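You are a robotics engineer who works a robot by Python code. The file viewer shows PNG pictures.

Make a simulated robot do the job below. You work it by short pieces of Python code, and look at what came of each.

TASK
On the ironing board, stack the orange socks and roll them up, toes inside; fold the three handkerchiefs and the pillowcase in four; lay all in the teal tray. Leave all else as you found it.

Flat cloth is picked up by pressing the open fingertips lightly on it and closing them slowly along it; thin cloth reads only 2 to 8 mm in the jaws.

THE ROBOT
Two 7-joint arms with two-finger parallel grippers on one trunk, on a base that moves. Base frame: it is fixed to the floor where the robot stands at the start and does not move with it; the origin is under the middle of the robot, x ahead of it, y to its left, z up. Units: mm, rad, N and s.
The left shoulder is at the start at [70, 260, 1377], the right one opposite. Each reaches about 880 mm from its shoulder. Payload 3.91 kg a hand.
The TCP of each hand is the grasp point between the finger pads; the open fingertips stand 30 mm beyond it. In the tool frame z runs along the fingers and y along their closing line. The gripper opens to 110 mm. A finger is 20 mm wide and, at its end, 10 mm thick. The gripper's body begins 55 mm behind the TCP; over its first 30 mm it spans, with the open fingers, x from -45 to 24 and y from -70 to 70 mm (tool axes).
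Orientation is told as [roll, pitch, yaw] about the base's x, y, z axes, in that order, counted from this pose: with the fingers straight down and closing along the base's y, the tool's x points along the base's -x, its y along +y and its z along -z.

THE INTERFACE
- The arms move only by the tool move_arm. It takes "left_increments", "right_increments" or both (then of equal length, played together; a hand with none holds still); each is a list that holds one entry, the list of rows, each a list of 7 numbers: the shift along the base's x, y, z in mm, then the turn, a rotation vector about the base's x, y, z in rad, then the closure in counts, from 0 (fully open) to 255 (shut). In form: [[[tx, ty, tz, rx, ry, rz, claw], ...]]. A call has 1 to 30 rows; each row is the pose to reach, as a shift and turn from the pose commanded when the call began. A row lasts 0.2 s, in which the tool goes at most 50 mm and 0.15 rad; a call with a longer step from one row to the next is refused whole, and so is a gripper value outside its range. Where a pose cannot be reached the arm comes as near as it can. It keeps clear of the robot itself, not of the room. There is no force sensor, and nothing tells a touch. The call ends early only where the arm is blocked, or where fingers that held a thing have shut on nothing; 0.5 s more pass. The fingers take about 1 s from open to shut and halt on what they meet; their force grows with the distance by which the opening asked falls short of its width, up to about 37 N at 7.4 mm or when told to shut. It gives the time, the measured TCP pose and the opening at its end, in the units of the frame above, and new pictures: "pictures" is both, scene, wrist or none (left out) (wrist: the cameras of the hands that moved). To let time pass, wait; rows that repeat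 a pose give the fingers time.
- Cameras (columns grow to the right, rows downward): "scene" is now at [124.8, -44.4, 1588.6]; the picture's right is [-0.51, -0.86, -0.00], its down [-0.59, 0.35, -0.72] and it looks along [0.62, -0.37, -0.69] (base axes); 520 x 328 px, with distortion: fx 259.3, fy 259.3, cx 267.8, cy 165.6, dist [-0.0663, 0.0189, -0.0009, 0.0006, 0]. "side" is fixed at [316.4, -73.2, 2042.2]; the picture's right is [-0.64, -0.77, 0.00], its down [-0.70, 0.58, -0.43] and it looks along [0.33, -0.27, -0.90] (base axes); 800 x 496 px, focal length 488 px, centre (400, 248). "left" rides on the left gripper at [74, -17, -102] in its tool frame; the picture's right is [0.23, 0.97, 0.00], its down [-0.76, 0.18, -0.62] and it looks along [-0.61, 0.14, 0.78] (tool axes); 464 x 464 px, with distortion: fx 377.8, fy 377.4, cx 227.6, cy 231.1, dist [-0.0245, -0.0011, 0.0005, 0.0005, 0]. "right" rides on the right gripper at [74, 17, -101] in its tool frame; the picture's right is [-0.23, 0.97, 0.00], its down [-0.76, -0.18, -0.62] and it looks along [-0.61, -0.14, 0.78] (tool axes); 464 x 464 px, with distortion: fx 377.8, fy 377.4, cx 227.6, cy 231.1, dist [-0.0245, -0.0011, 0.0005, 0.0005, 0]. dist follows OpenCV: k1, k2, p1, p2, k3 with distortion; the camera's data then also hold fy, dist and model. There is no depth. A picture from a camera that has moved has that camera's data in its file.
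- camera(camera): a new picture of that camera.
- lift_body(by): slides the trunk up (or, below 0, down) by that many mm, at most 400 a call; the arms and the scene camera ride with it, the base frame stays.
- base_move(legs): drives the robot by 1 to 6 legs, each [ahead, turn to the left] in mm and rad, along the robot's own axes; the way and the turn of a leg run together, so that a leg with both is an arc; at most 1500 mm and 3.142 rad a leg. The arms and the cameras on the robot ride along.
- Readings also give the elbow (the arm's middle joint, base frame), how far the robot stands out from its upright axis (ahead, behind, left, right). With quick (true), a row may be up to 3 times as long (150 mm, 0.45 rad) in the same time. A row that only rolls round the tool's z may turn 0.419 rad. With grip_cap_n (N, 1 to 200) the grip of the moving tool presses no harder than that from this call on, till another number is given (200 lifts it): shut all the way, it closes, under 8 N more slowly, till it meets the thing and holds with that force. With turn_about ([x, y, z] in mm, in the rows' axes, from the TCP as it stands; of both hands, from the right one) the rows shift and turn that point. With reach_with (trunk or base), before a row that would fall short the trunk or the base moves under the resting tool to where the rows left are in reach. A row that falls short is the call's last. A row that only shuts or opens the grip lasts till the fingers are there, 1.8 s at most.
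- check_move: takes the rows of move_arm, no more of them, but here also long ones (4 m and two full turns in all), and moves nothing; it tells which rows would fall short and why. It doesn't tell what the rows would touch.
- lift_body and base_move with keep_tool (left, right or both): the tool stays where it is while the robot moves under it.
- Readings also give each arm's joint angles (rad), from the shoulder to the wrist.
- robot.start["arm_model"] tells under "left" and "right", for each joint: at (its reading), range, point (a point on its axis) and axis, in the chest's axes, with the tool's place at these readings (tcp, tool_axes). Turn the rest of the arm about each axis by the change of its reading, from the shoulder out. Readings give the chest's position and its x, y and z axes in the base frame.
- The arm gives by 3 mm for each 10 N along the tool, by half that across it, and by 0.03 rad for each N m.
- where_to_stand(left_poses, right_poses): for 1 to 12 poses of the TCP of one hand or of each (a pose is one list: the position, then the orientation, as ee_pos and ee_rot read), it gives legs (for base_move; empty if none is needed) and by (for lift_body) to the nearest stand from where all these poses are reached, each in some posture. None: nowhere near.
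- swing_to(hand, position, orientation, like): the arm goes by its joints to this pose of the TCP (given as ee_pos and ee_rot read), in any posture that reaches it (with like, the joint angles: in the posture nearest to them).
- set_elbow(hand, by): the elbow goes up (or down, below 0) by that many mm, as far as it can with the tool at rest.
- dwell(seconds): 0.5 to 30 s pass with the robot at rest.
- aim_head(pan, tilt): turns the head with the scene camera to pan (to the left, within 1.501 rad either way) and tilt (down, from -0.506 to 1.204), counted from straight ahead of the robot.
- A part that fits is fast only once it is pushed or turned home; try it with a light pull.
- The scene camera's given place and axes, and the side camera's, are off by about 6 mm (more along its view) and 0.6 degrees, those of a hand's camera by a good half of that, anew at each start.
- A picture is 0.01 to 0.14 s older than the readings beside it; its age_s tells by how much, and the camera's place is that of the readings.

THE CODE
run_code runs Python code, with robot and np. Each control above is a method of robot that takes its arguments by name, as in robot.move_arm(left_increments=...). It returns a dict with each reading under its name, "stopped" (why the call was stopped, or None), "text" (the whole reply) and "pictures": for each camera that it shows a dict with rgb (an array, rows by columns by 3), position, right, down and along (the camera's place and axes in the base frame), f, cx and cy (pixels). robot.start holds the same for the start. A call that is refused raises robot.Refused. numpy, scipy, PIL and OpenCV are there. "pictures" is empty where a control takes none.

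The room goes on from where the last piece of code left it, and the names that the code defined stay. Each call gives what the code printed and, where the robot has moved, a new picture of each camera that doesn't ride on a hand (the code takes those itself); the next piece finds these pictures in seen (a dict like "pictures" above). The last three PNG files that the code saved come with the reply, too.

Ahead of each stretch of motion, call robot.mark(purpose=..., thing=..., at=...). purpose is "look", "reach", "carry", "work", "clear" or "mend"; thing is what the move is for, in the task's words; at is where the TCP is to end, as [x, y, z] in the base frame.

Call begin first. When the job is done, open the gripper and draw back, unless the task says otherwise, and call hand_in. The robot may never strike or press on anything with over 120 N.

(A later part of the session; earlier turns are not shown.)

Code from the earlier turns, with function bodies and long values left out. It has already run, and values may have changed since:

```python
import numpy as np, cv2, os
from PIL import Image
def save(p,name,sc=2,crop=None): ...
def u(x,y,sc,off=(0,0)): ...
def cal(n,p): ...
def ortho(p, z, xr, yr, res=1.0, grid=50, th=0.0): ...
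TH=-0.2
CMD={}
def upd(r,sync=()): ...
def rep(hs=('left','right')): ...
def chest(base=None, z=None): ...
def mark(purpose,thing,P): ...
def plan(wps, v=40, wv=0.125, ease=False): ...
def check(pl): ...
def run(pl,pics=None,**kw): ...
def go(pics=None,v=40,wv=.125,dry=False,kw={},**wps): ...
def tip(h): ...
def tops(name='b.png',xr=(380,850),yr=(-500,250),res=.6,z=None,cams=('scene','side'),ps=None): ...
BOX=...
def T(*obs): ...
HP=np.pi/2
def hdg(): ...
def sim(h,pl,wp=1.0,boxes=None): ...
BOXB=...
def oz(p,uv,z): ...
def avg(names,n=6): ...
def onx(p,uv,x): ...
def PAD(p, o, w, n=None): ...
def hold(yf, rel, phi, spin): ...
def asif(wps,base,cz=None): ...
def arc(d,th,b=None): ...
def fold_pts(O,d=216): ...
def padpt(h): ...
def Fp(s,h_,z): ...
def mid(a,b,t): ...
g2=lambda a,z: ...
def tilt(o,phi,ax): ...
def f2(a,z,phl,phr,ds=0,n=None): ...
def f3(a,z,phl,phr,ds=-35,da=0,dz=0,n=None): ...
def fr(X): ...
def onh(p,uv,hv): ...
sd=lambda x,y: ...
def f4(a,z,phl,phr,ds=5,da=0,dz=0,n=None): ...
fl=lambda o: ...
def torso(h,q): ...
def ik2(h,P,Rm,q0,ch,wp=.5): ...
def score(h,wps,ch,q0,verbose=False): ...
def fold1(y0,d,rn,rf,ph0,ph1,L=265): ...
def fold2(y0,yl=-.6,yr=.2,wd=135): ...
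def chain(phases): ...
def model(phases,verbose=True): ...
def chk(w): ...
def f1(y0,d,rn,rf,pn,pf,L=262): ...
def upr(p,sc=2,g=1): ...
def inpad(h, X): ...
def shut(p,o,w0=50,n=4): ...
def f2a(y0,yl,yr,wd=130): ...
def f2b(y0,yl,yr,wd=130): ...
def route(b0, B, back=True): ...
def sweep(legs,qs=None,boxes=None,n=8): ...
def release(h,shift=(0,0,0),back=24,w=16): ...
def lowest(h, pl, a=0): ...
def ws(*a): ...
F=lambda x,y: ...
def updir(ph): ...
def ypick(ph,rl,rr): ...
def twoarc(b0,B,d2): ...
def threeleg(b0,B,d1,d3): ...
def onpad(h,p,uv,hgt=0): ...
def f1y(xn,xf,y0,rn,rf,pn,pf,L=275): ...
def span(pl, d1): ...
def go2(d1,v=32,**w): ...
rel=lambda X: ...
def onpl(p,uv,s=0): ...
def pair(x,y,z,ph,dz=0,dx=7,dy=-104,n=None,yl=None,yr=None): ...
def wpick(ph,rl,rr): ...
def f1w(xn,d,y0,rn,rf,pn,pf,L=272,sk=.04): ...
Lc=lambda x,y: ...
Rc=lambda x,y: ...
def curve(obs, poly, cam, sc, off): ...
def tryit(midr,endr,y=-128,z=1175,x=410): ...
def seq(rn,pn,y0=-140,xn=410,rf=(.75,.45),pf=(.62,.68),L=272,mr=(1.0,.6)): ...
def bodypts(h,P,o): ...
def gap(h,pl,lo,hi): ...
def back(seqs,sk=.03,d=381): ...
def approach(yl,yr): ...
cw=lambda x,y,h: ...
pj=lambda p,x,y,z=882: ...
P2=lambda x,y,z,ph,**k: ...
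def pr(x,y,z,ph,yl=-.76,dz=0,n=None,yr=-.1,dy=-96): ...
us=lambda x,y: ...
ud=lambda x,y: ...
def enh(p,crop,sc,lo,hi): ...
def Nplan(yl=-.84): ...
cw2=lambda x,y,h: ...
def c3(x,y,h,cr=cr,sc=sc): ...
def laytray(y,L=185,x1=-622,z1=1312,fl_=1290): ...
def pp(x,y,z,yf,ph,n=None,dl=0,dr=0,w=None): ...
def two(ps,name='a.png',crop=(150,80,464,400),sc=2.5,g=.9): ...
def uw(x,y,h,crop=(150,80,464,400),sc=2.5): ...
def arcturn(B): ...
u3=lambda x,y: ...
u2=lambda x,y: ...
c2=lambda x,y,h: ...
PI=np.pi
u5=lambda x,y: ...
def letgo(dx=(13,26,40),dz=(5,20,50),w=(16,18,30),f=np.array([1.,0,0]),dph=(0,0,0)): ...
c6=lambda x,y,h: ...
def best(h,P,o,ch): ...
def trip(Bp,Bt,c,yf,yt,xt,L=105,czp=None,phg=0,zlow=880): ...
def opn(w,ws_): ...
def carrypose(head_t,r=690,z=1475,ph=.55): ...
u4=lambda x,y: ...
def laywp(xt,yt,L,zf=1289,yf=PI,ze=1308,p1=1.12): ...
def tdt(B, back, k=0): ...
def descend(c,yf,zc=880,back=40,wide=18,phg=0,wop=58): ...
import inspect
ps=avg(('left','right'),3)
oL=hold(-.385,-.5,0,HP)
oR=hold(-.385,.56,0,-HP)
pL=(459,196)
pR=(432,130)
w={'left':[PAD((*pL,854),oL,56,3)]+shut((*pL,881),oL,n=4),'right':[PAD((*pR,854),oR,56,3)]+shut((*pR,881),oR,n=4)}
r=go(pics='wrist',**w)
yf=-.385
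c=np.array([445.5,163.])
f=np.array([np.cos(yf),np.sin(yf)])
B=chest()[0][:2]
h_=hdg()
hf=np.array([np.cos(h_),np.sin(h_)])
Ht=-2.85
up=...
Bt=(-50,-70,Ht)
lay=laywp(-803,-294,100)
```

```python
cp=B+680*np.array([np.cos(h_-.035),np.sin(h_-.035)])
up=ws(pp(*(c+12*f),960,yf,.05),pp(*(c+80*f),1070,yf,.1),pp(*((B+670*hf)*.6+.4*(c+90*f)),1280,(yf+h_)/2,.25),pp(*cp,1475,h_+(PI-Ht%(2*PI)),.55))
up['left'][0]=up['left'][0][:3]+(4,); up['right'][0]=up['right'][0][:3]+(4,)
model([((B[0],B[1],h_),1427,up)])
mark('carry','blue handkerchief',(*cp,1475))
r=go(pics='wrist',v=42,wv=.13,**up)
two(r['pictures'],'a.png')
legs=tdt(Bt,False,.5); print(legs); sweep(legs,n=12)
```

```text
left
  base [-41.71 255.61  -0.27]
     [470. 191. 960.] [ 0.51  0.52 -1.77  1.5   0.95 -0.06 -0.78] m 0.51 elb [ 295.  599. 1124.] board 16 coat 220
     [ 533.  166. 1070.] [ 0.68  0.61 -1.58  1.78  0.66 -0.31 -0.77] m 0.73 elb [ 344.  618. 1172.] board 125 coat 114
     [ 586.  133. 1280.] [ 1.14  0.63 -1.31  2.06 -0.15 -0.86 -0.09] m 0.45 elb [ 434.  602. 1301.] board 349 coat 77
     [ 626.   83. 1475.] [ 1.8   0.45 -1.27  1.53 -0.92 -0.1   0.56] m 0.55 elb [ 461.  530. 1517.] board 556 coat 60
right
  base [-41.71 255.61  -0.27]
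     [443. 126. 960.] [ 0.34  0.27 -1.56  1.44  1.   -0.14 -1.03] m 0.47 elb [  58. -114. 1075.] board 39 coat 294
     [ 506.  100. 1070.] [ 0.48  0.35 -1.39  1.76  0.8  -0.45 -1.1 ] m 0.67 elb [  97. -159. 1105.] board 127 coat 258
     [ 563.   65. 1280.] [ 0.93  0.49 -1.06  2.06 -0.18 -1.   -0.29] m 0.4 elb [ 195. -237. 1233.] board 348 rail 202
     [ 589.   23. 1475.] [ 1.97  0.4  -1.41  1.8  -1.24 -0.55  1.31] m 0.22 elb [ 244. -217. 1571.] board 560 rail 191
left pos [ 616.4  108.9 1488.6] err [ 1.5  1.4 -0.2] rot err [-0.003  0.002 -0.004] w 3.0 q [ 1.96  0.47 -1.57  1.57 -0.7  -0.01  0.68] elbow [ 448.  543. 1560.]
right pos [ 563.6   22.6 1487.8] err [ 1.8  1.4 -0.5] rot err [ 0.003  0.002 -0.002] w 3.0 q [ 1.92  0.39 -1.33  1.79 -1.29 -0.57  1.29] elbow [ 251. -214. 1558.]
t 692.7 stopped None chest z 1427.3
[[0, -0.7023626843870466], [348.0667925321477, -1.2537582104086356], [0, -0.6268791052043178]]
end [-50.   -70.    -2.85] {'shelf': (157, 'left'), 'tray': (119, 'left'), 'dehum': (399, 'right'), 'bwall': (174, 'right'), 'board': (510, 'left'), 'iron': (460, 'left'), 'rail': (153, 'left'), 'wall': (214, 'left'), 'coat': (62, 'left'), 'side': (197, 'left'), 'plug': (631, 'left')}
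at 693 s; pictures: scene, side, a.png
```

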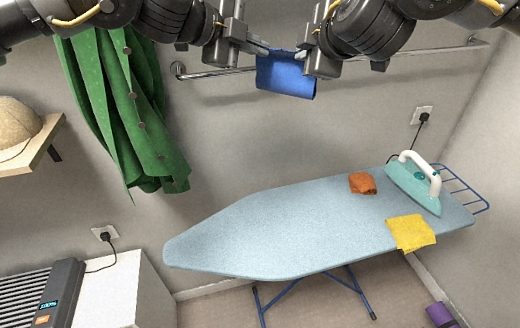

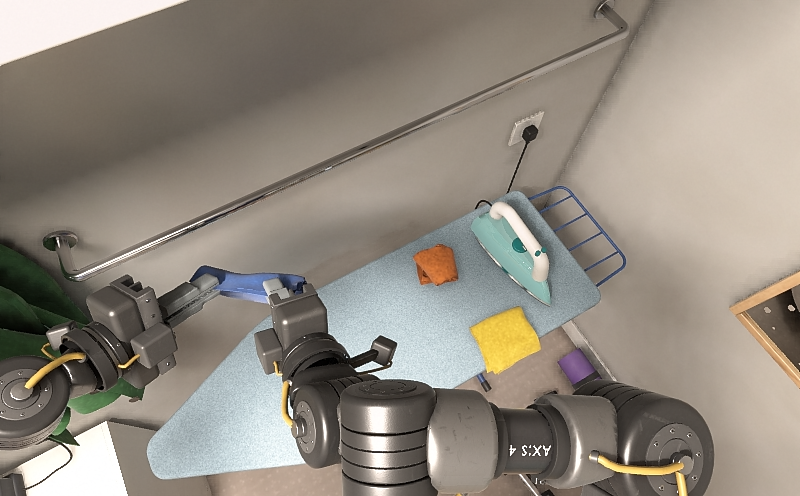

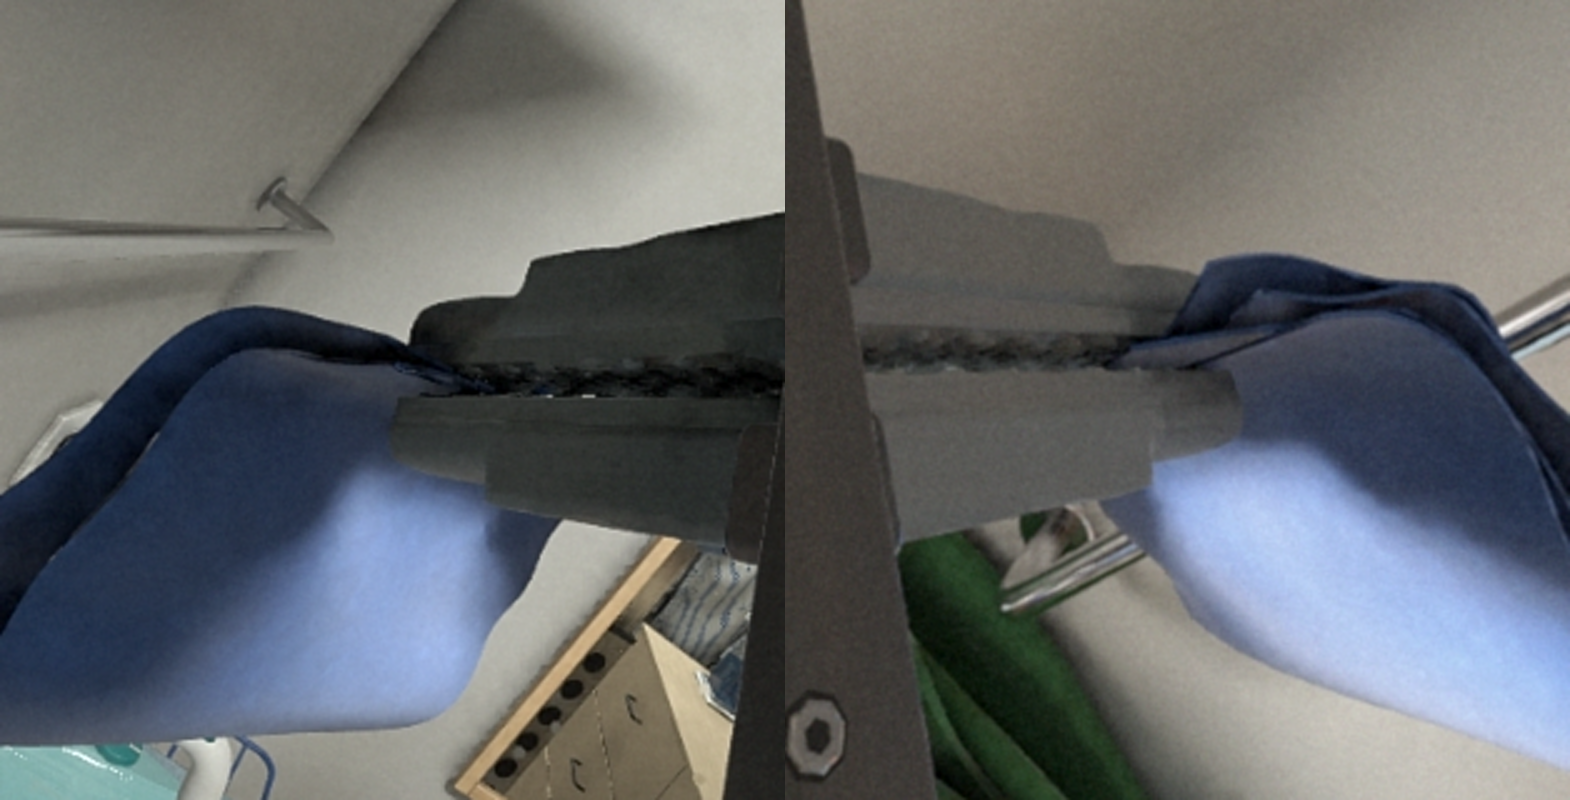

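```python
mark('carry','blue handkerchief',(-695,-285,1475))
r=robot.base_move(legs=legs); upd(r,('left','right')); print(r['stopped'],chest()[0].round(1),round(hdg(),3)); rep()
ps=avg(('scene','left','right'),4)
save(ps['scene'],'a.png',3); two(ps,'b.png',crop=(0,0,464,464),sc=1.7)
print(tip('left').round(1),tip('right').round(1))
```

```text
None [ -54.4  -73.8 1427.3] -2.848
left pos [-690.9 -300.3 1488.2] err [0. 0. 0.] rot err [0. 0. 0.] w 3.0 q [ 1.96  0.47 -1.56  1.57 -0.7  -0.02  0.68] elbow [-318. -577. 1560.]
right pos [-691.3 -199.  1487.8] err [0. 0. 0.] rot err [0. 0. 0.] w 3.0 q [ 1.92  0.4  -1.33  1.8  -1.3  -0.57  1.29] elbow [-553.  169. 1558.]
t 700.2 stopped None chest z 1427.3
[-713.4 -285.8 1474.5] [-713.  -214.9 1474.5]
at 700 s; pictures: scene, side, a.png, b.png
```

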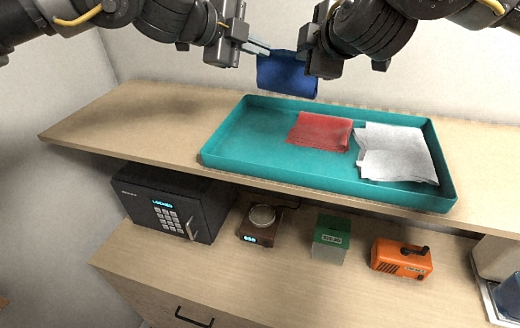

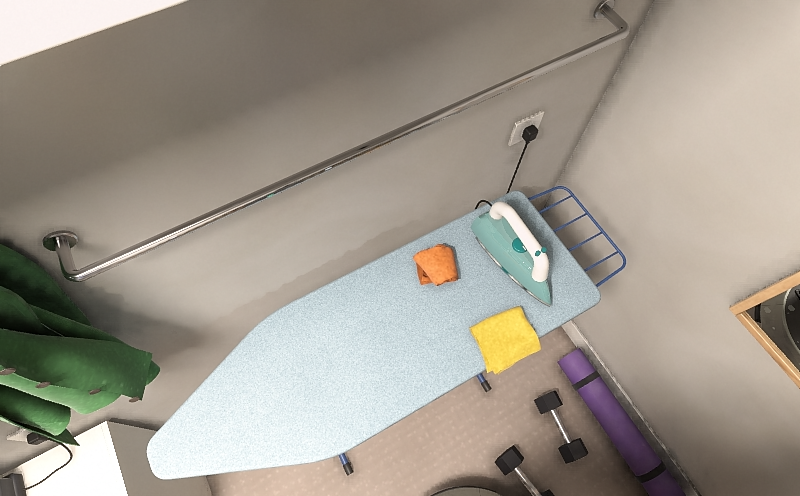

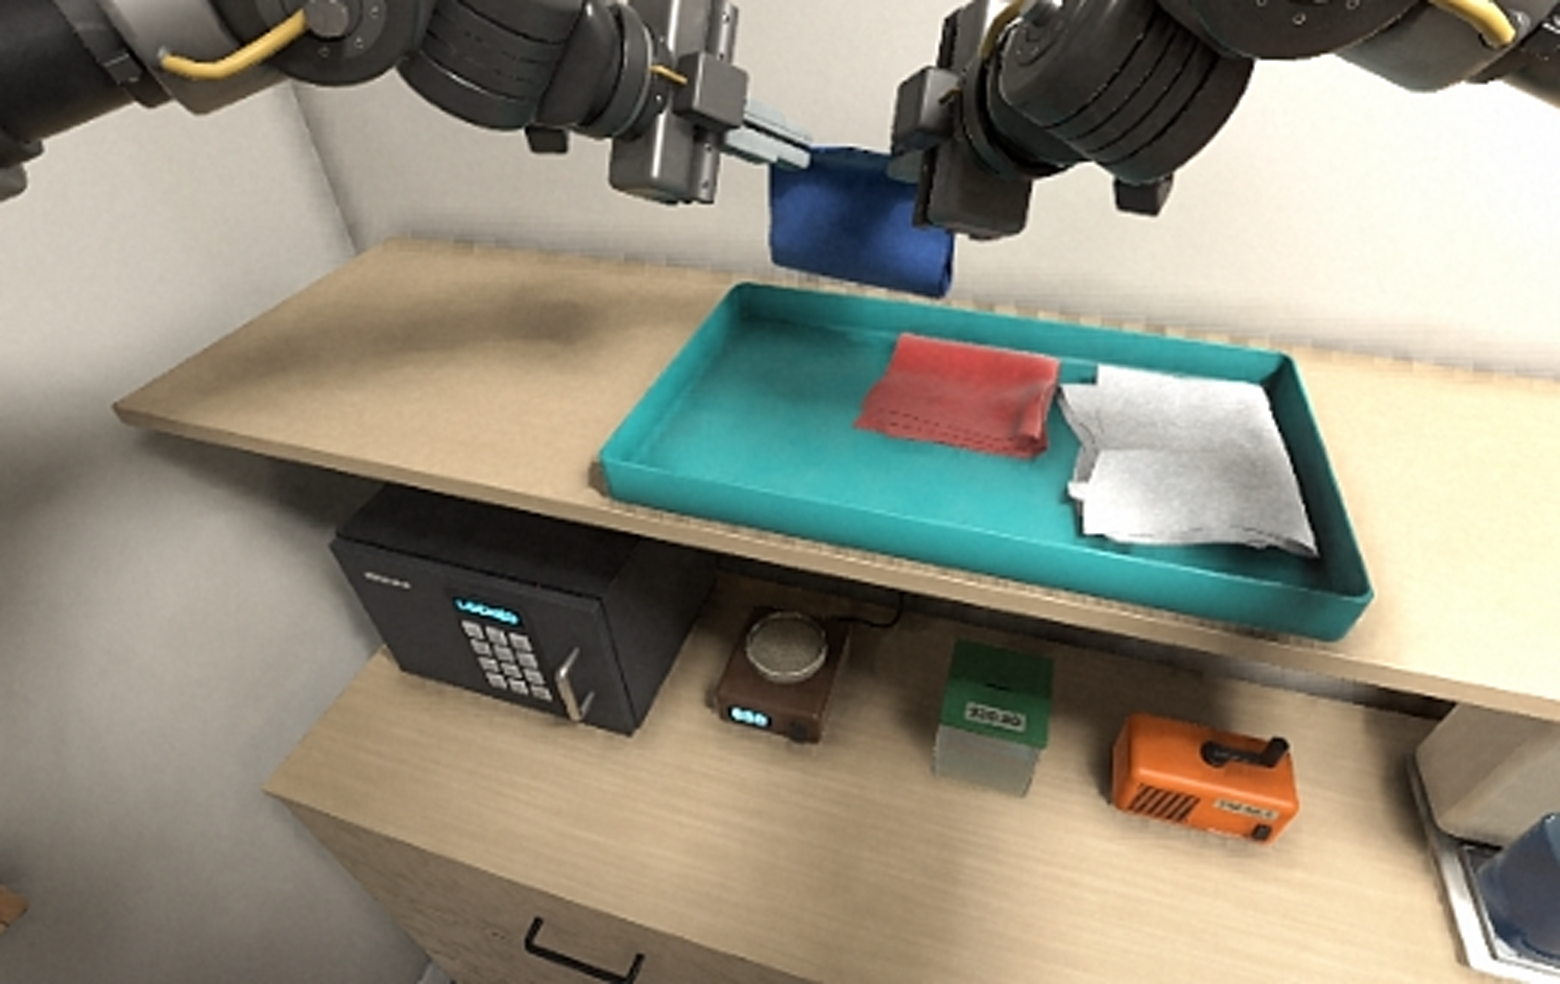

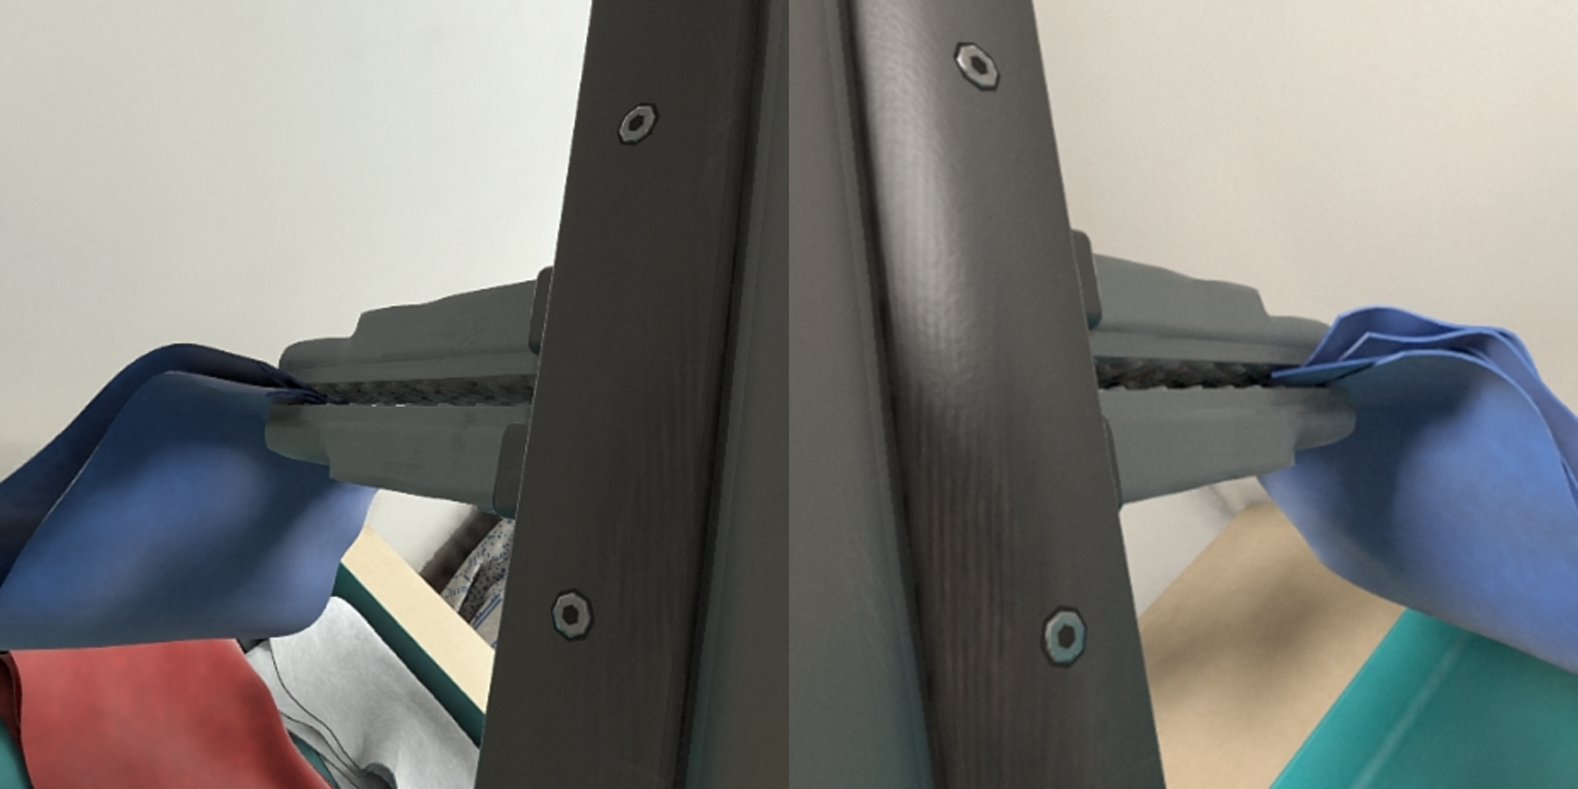

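```python
S=cal('scene',ps['scene'])
a=ortho(S,1289,(-850,-500),(-420,140),.5,50,TH); b=ortho(S,1320,(-850,-500),(-420,140),.5,50,TH)
Image.fromarray(np.vstack([a,b])).save('a.png')
save(ps['scene'],'b.png',8,crop=(235,30,375,160))
```

```text
at 700 s; pictures: a.png, b.png
```

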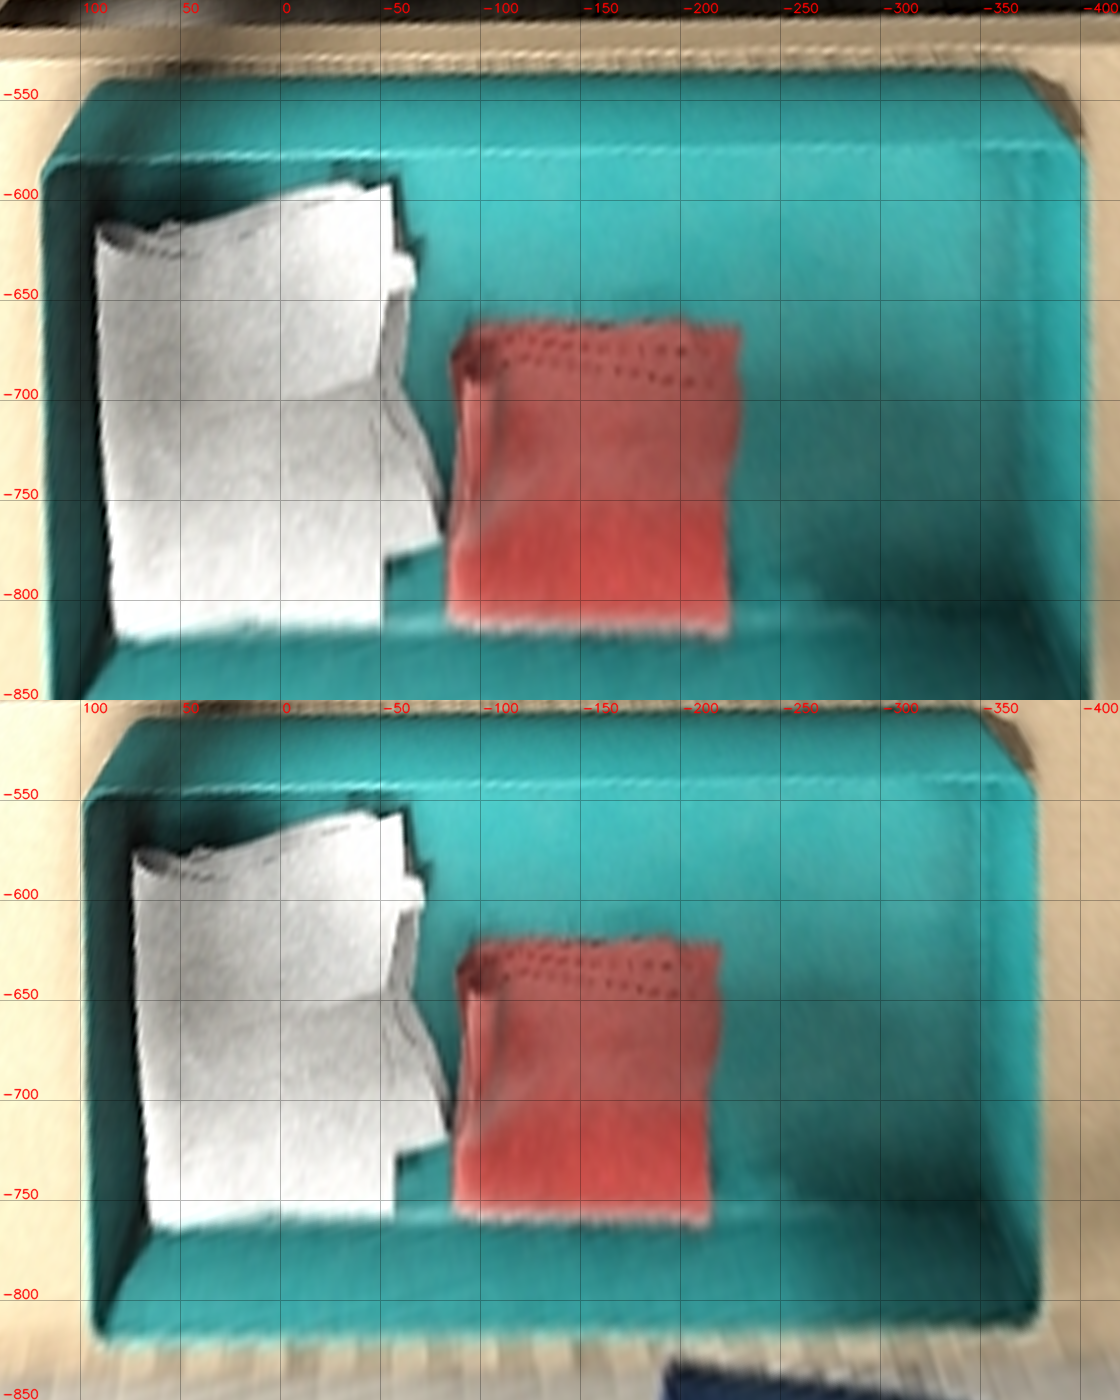

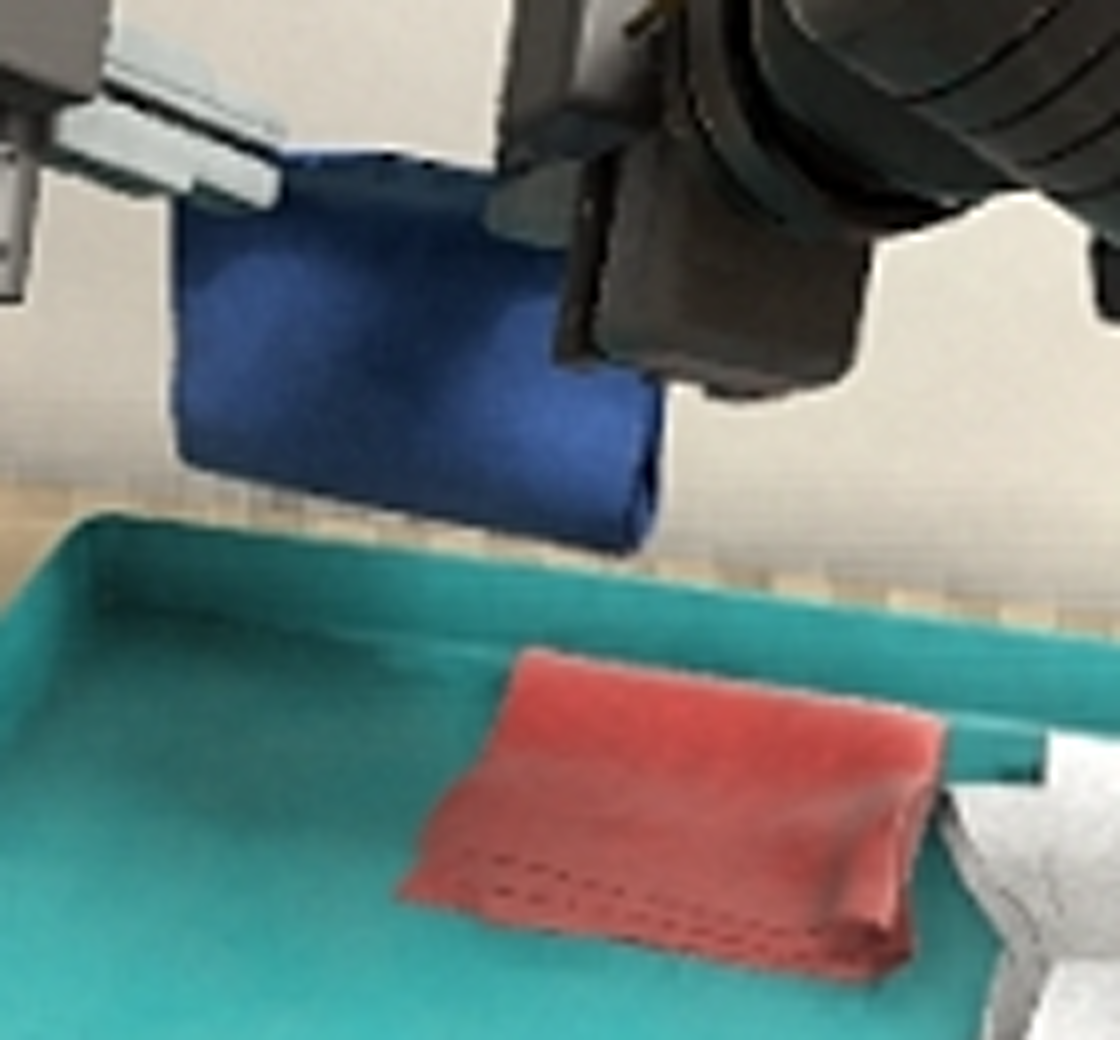

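```python
L_=cal('left',ps['left']); R_=cal('right',ps['right'])
print(T((S,u(635,552,8,(235,30))),(L_,uw(312,630,'left',(0,0,464,464),1.7))))
print(T((S,u(185,462,8,(235,30))),(R_,uw(1322,570,'right',(0,0,464,464),1.7))))
for x in (-715,-725,-735):
    print(x,onx(S,u(185,462,8,(235,30)),x).round(),onx(S,u(635,552,8,(235,30)),x).round(),onx(S,u(660,450,8,(235,30)),x).round())
```

```text
(array([-709.1, -176.7, 1386.4]), [3.3, 3.3])
(array([-723.7, -312. , 1392.6]), [6.8, 6.8])
-715 [-715. -308. 1390.] [-715. -178. 1380.] [-715. -175. 1410.]
-725 [-725. -311. 1385.] [-725. -180. 1375.] [-725. -176. 1405.]
-735 [-735. -315. 1380.] [-735. -181. 1370.] [-735. -177. 1401.]
at 700 s; pictures: none, as the robot has not moved
```

```python
lay=laywp(-808,-302,98)
pl=plan(lay,30,.1); print(len(pl['left']),check(pl))
for h in ('left','right'):
    print(h,'end wall',min(gap(h,pl,(-815,-380,1283),(-540,-365,1321))),'far',min(gap(h,pl,(-820,-380,1283),(-808,99,1321))),'red',min(gap(h,pl,(-797,-228,1283),(-660,-87,1305))))
    sim(h,pl,boxes={k:v for k,v in BOX.items() if k!='tray'})
mark('carry','blue handkerchief',(-695,-302,1330))
r=run(pl,'both'); rep()
ps=r['pictures']; two(ps,'b.png',crop=(0,0,464,464),sc=1.7); save(ps['scene'],'a.png',5,crop=(150,10,460,220))
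```

```text
11 every row is in reach
left end wall 20 far 101 red 130
left model end q [ 1.82  0.35 -1.67  1.16 -0.99  0.42  0.59] err 0.0 clear {'shelf': 4, 'dehum': 725, 'bwall': 85} elbow [-358. -541. 1515.]
right end wall 113 far 92 red 28
right model end q [ 1.83  0.28 -1.62  1.5  -1.02 -0.14  1.4 ] err 0.0 clear {'shelf': 4, 'dehum': 387, 'bwall': 84} elbow [-563.  122. 1521.]
left pos [-695.  -350.7 1331.5] err [-0.5  1.2 -0.2] rot err [ 0.    -0.003 -0.005] w 3.0 q [ 1.84  0.35 -1.71  1.18 -0.95  0.44  0.63] elbow [-358. -543. 1521.]
right pos [-694.9 -249.5 1331.1] err [0.  1.  0.2] rot err [-0.002 -0.002 -0.005] w 3.0 q [ 1.7   0.28 -1.37  1.48 -1.2  -0.25  1.31] elbow [-571.  118. 1480.]
t 703.4 stopped None chest z 1427.1
at 703 s; pictures: scene, side, b.png, a.png
```

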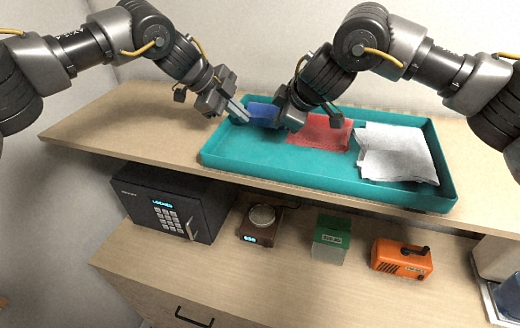

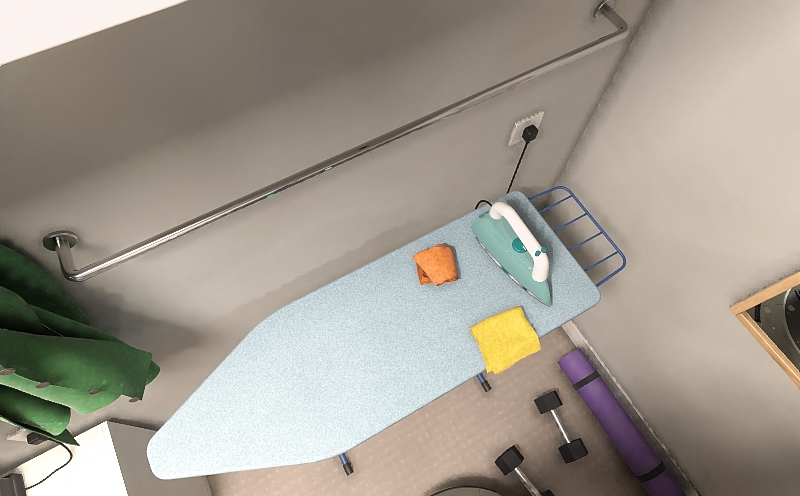

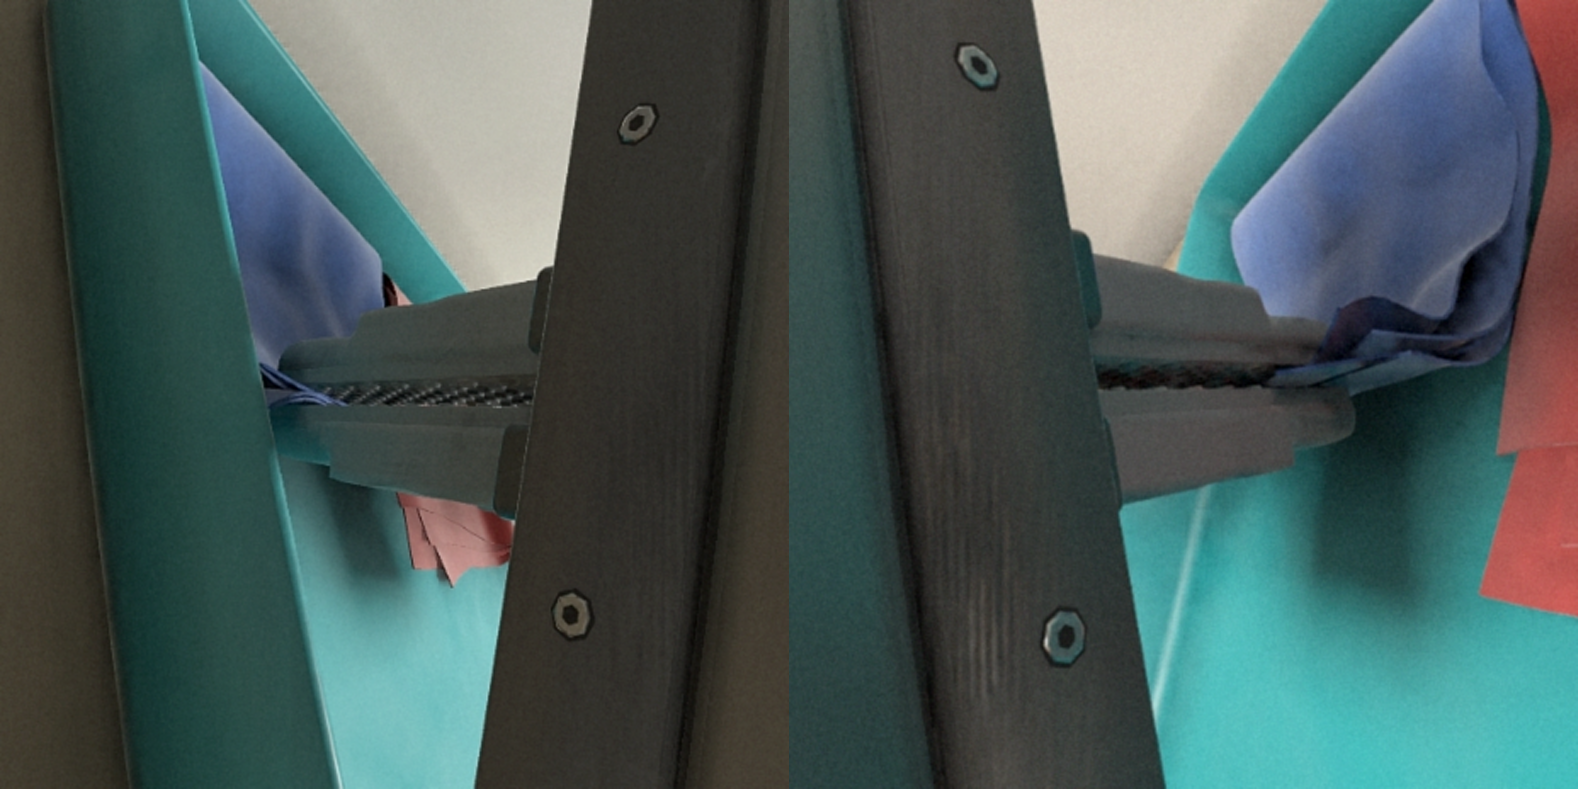

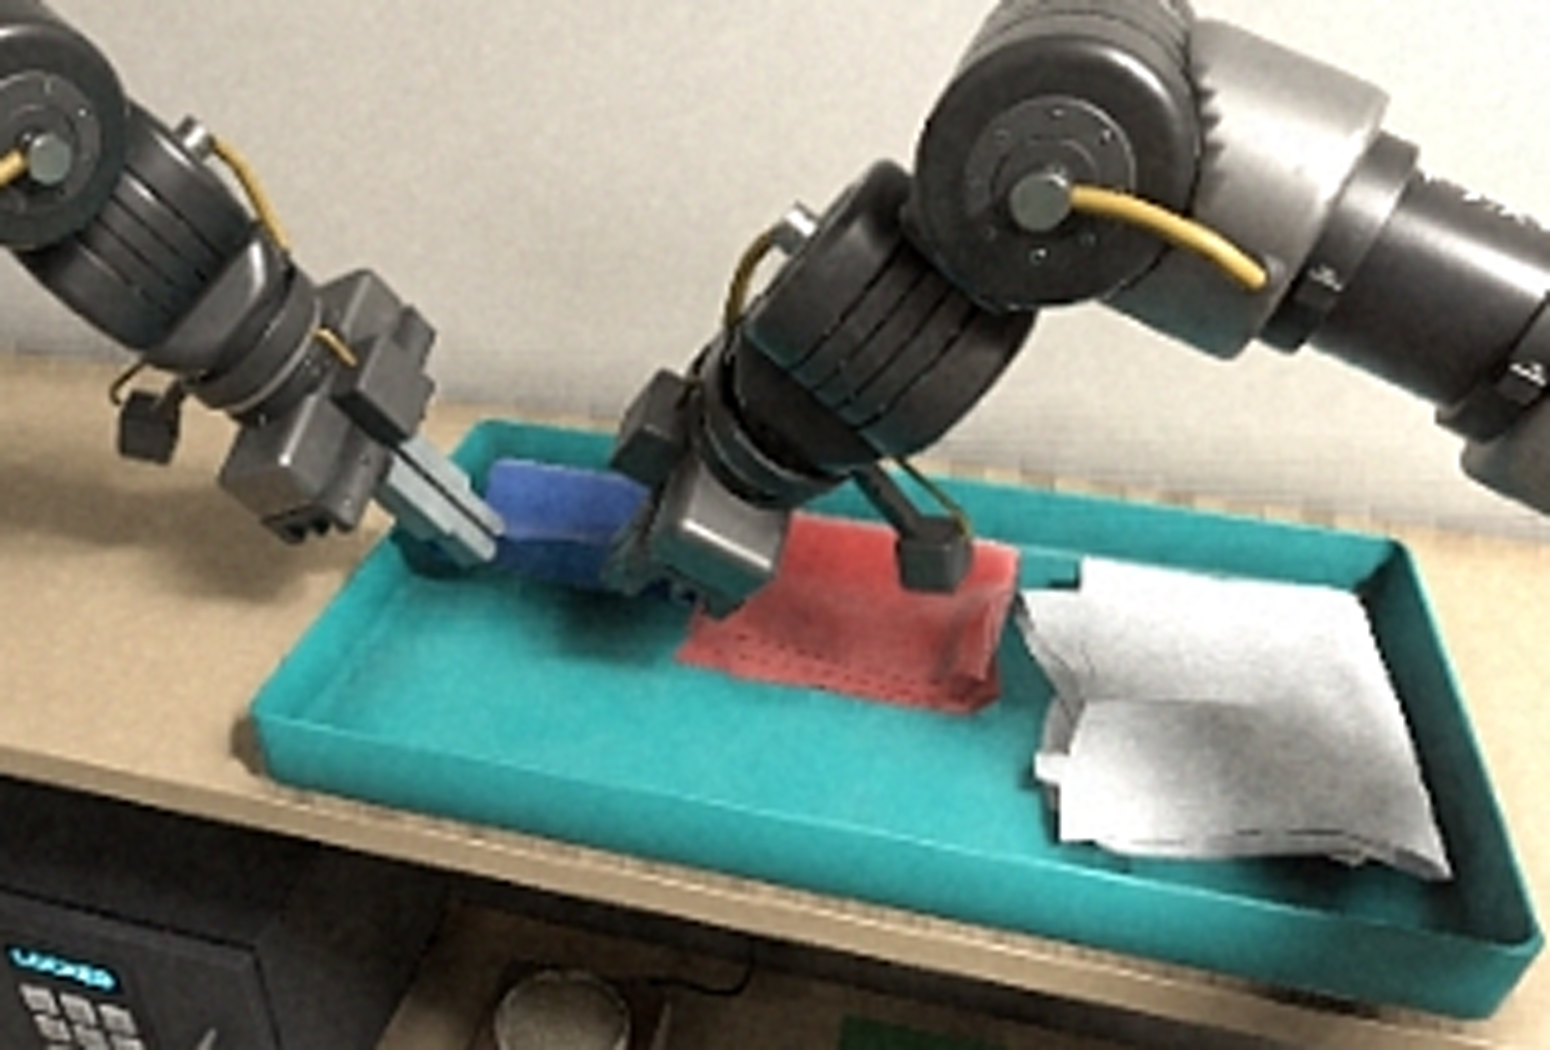

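```python
S=cal('scene',ps['scene']); L_=cal('left',ps['left']); R_=cal('right',ps['right'])
cr=(0,0,464,464)
print(T((S,u(497,463,5,(150,10))),(R_,uw(1236,225,'right',cr,1.7))))
for z in (1292,1298):
    print(z,oz(R_,uw(1236,225,'right',cr,1.7),z).round(),oz(R_,uw(1436,0,'right',cr,1.7),z).round(),oz(L_,uw(382,258,'left',cr,1.7),z).round(),oz(L_,uw(200,63,'left',cr,1.7),z).round(),oz(R_,uw(1540,130,'right',cr,1.7),z).round(),oz(R_,uw(1505,355,'right',cr,1.7),z).round())
print(tip('left').round(),tip('right').round())
```

```text
(array([-798.7, -365.9, 1302.8]), [0.8, 0.8])
1292 [-824. -406. 1292.] [-827. -264. 1292.] [-824. -183. 1292.] [-827. -329. 1292.] [-753. -223. 1292.] [-709. -226. 1292.]
1298 [-811. -385. 1298.] [-813. -254. 1298.] [-811. -205. 1298.] [-814. -339. 1298.] [-746. -216. 1298.] [-705. -219. 1298.]
[-706. -336. 1308.] [-706. -265. 1308.]
at 703 s; pictures: none, as the robot has not moved
```

```python
mark('clear','blue handkerchief',(-645,-302,1395))
w={}
for h in ('left','right'):
    o=CMD[h][1]; p=padpt(h)+[8,0,0]
    w[h]=[PAD(p,o,0,2),PAD(p+[2,0,0],o,16,2)]+[PAD(p+[a,0,b],o,c_,2) for a,b,c_ in zip((13,25,42),(5,22,64),(16,18,30))]
pl=plan(w); print(check(pl))
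for h in w: print(h,gap(h,pl,(-549,-372,1283),(-540,99,1322)),gap(h,pl,(-815,-380,1283),(-540,-365,1321)))
r=run(pl,'both'); rep()
ps=r['pictures']; two(ps,'b.png',crop=(0,0,464,464),sc=1.7); save(ps['scene'],'a.png',5,crop=(150,10,460,220))
```

```text
every row is in reach
left [60, 58, 60, 63, 60, 56, 56, 59, 71, 91] [20, 20, 21, 23, 25, 28, 33, 43, 60, 85]
right [60, 58, 60, 63, 60, 55, 53, 54, 64, 84] [113, 113, 114, 115, 115, 117, 120, 125, 136, 154]
left pos [-657.4 -350.6 1401.9] err [-0.2  1.3  0.1] rot err [-0.003  0.001 -0.004] w 29.6 q [ 1.96  0.42 -1.64  1.32 -1.05  0.45  0.72] elbow [-330. -562. 1560.]
right pos [-657.6 -249.1 1400.5] err [-0.1  1.5 -0.5] rot err [-0.002 -0.002 -0.001] w 30.3 q [ 1.9   0.27 -1.44  1.57 -1.23 -0.12  1.51] elbow [-554.  120. 1551.]
t 706.1 stopped None chest z 1427.3
at 706 s; pictures: scene, side, b.png, a.png
```

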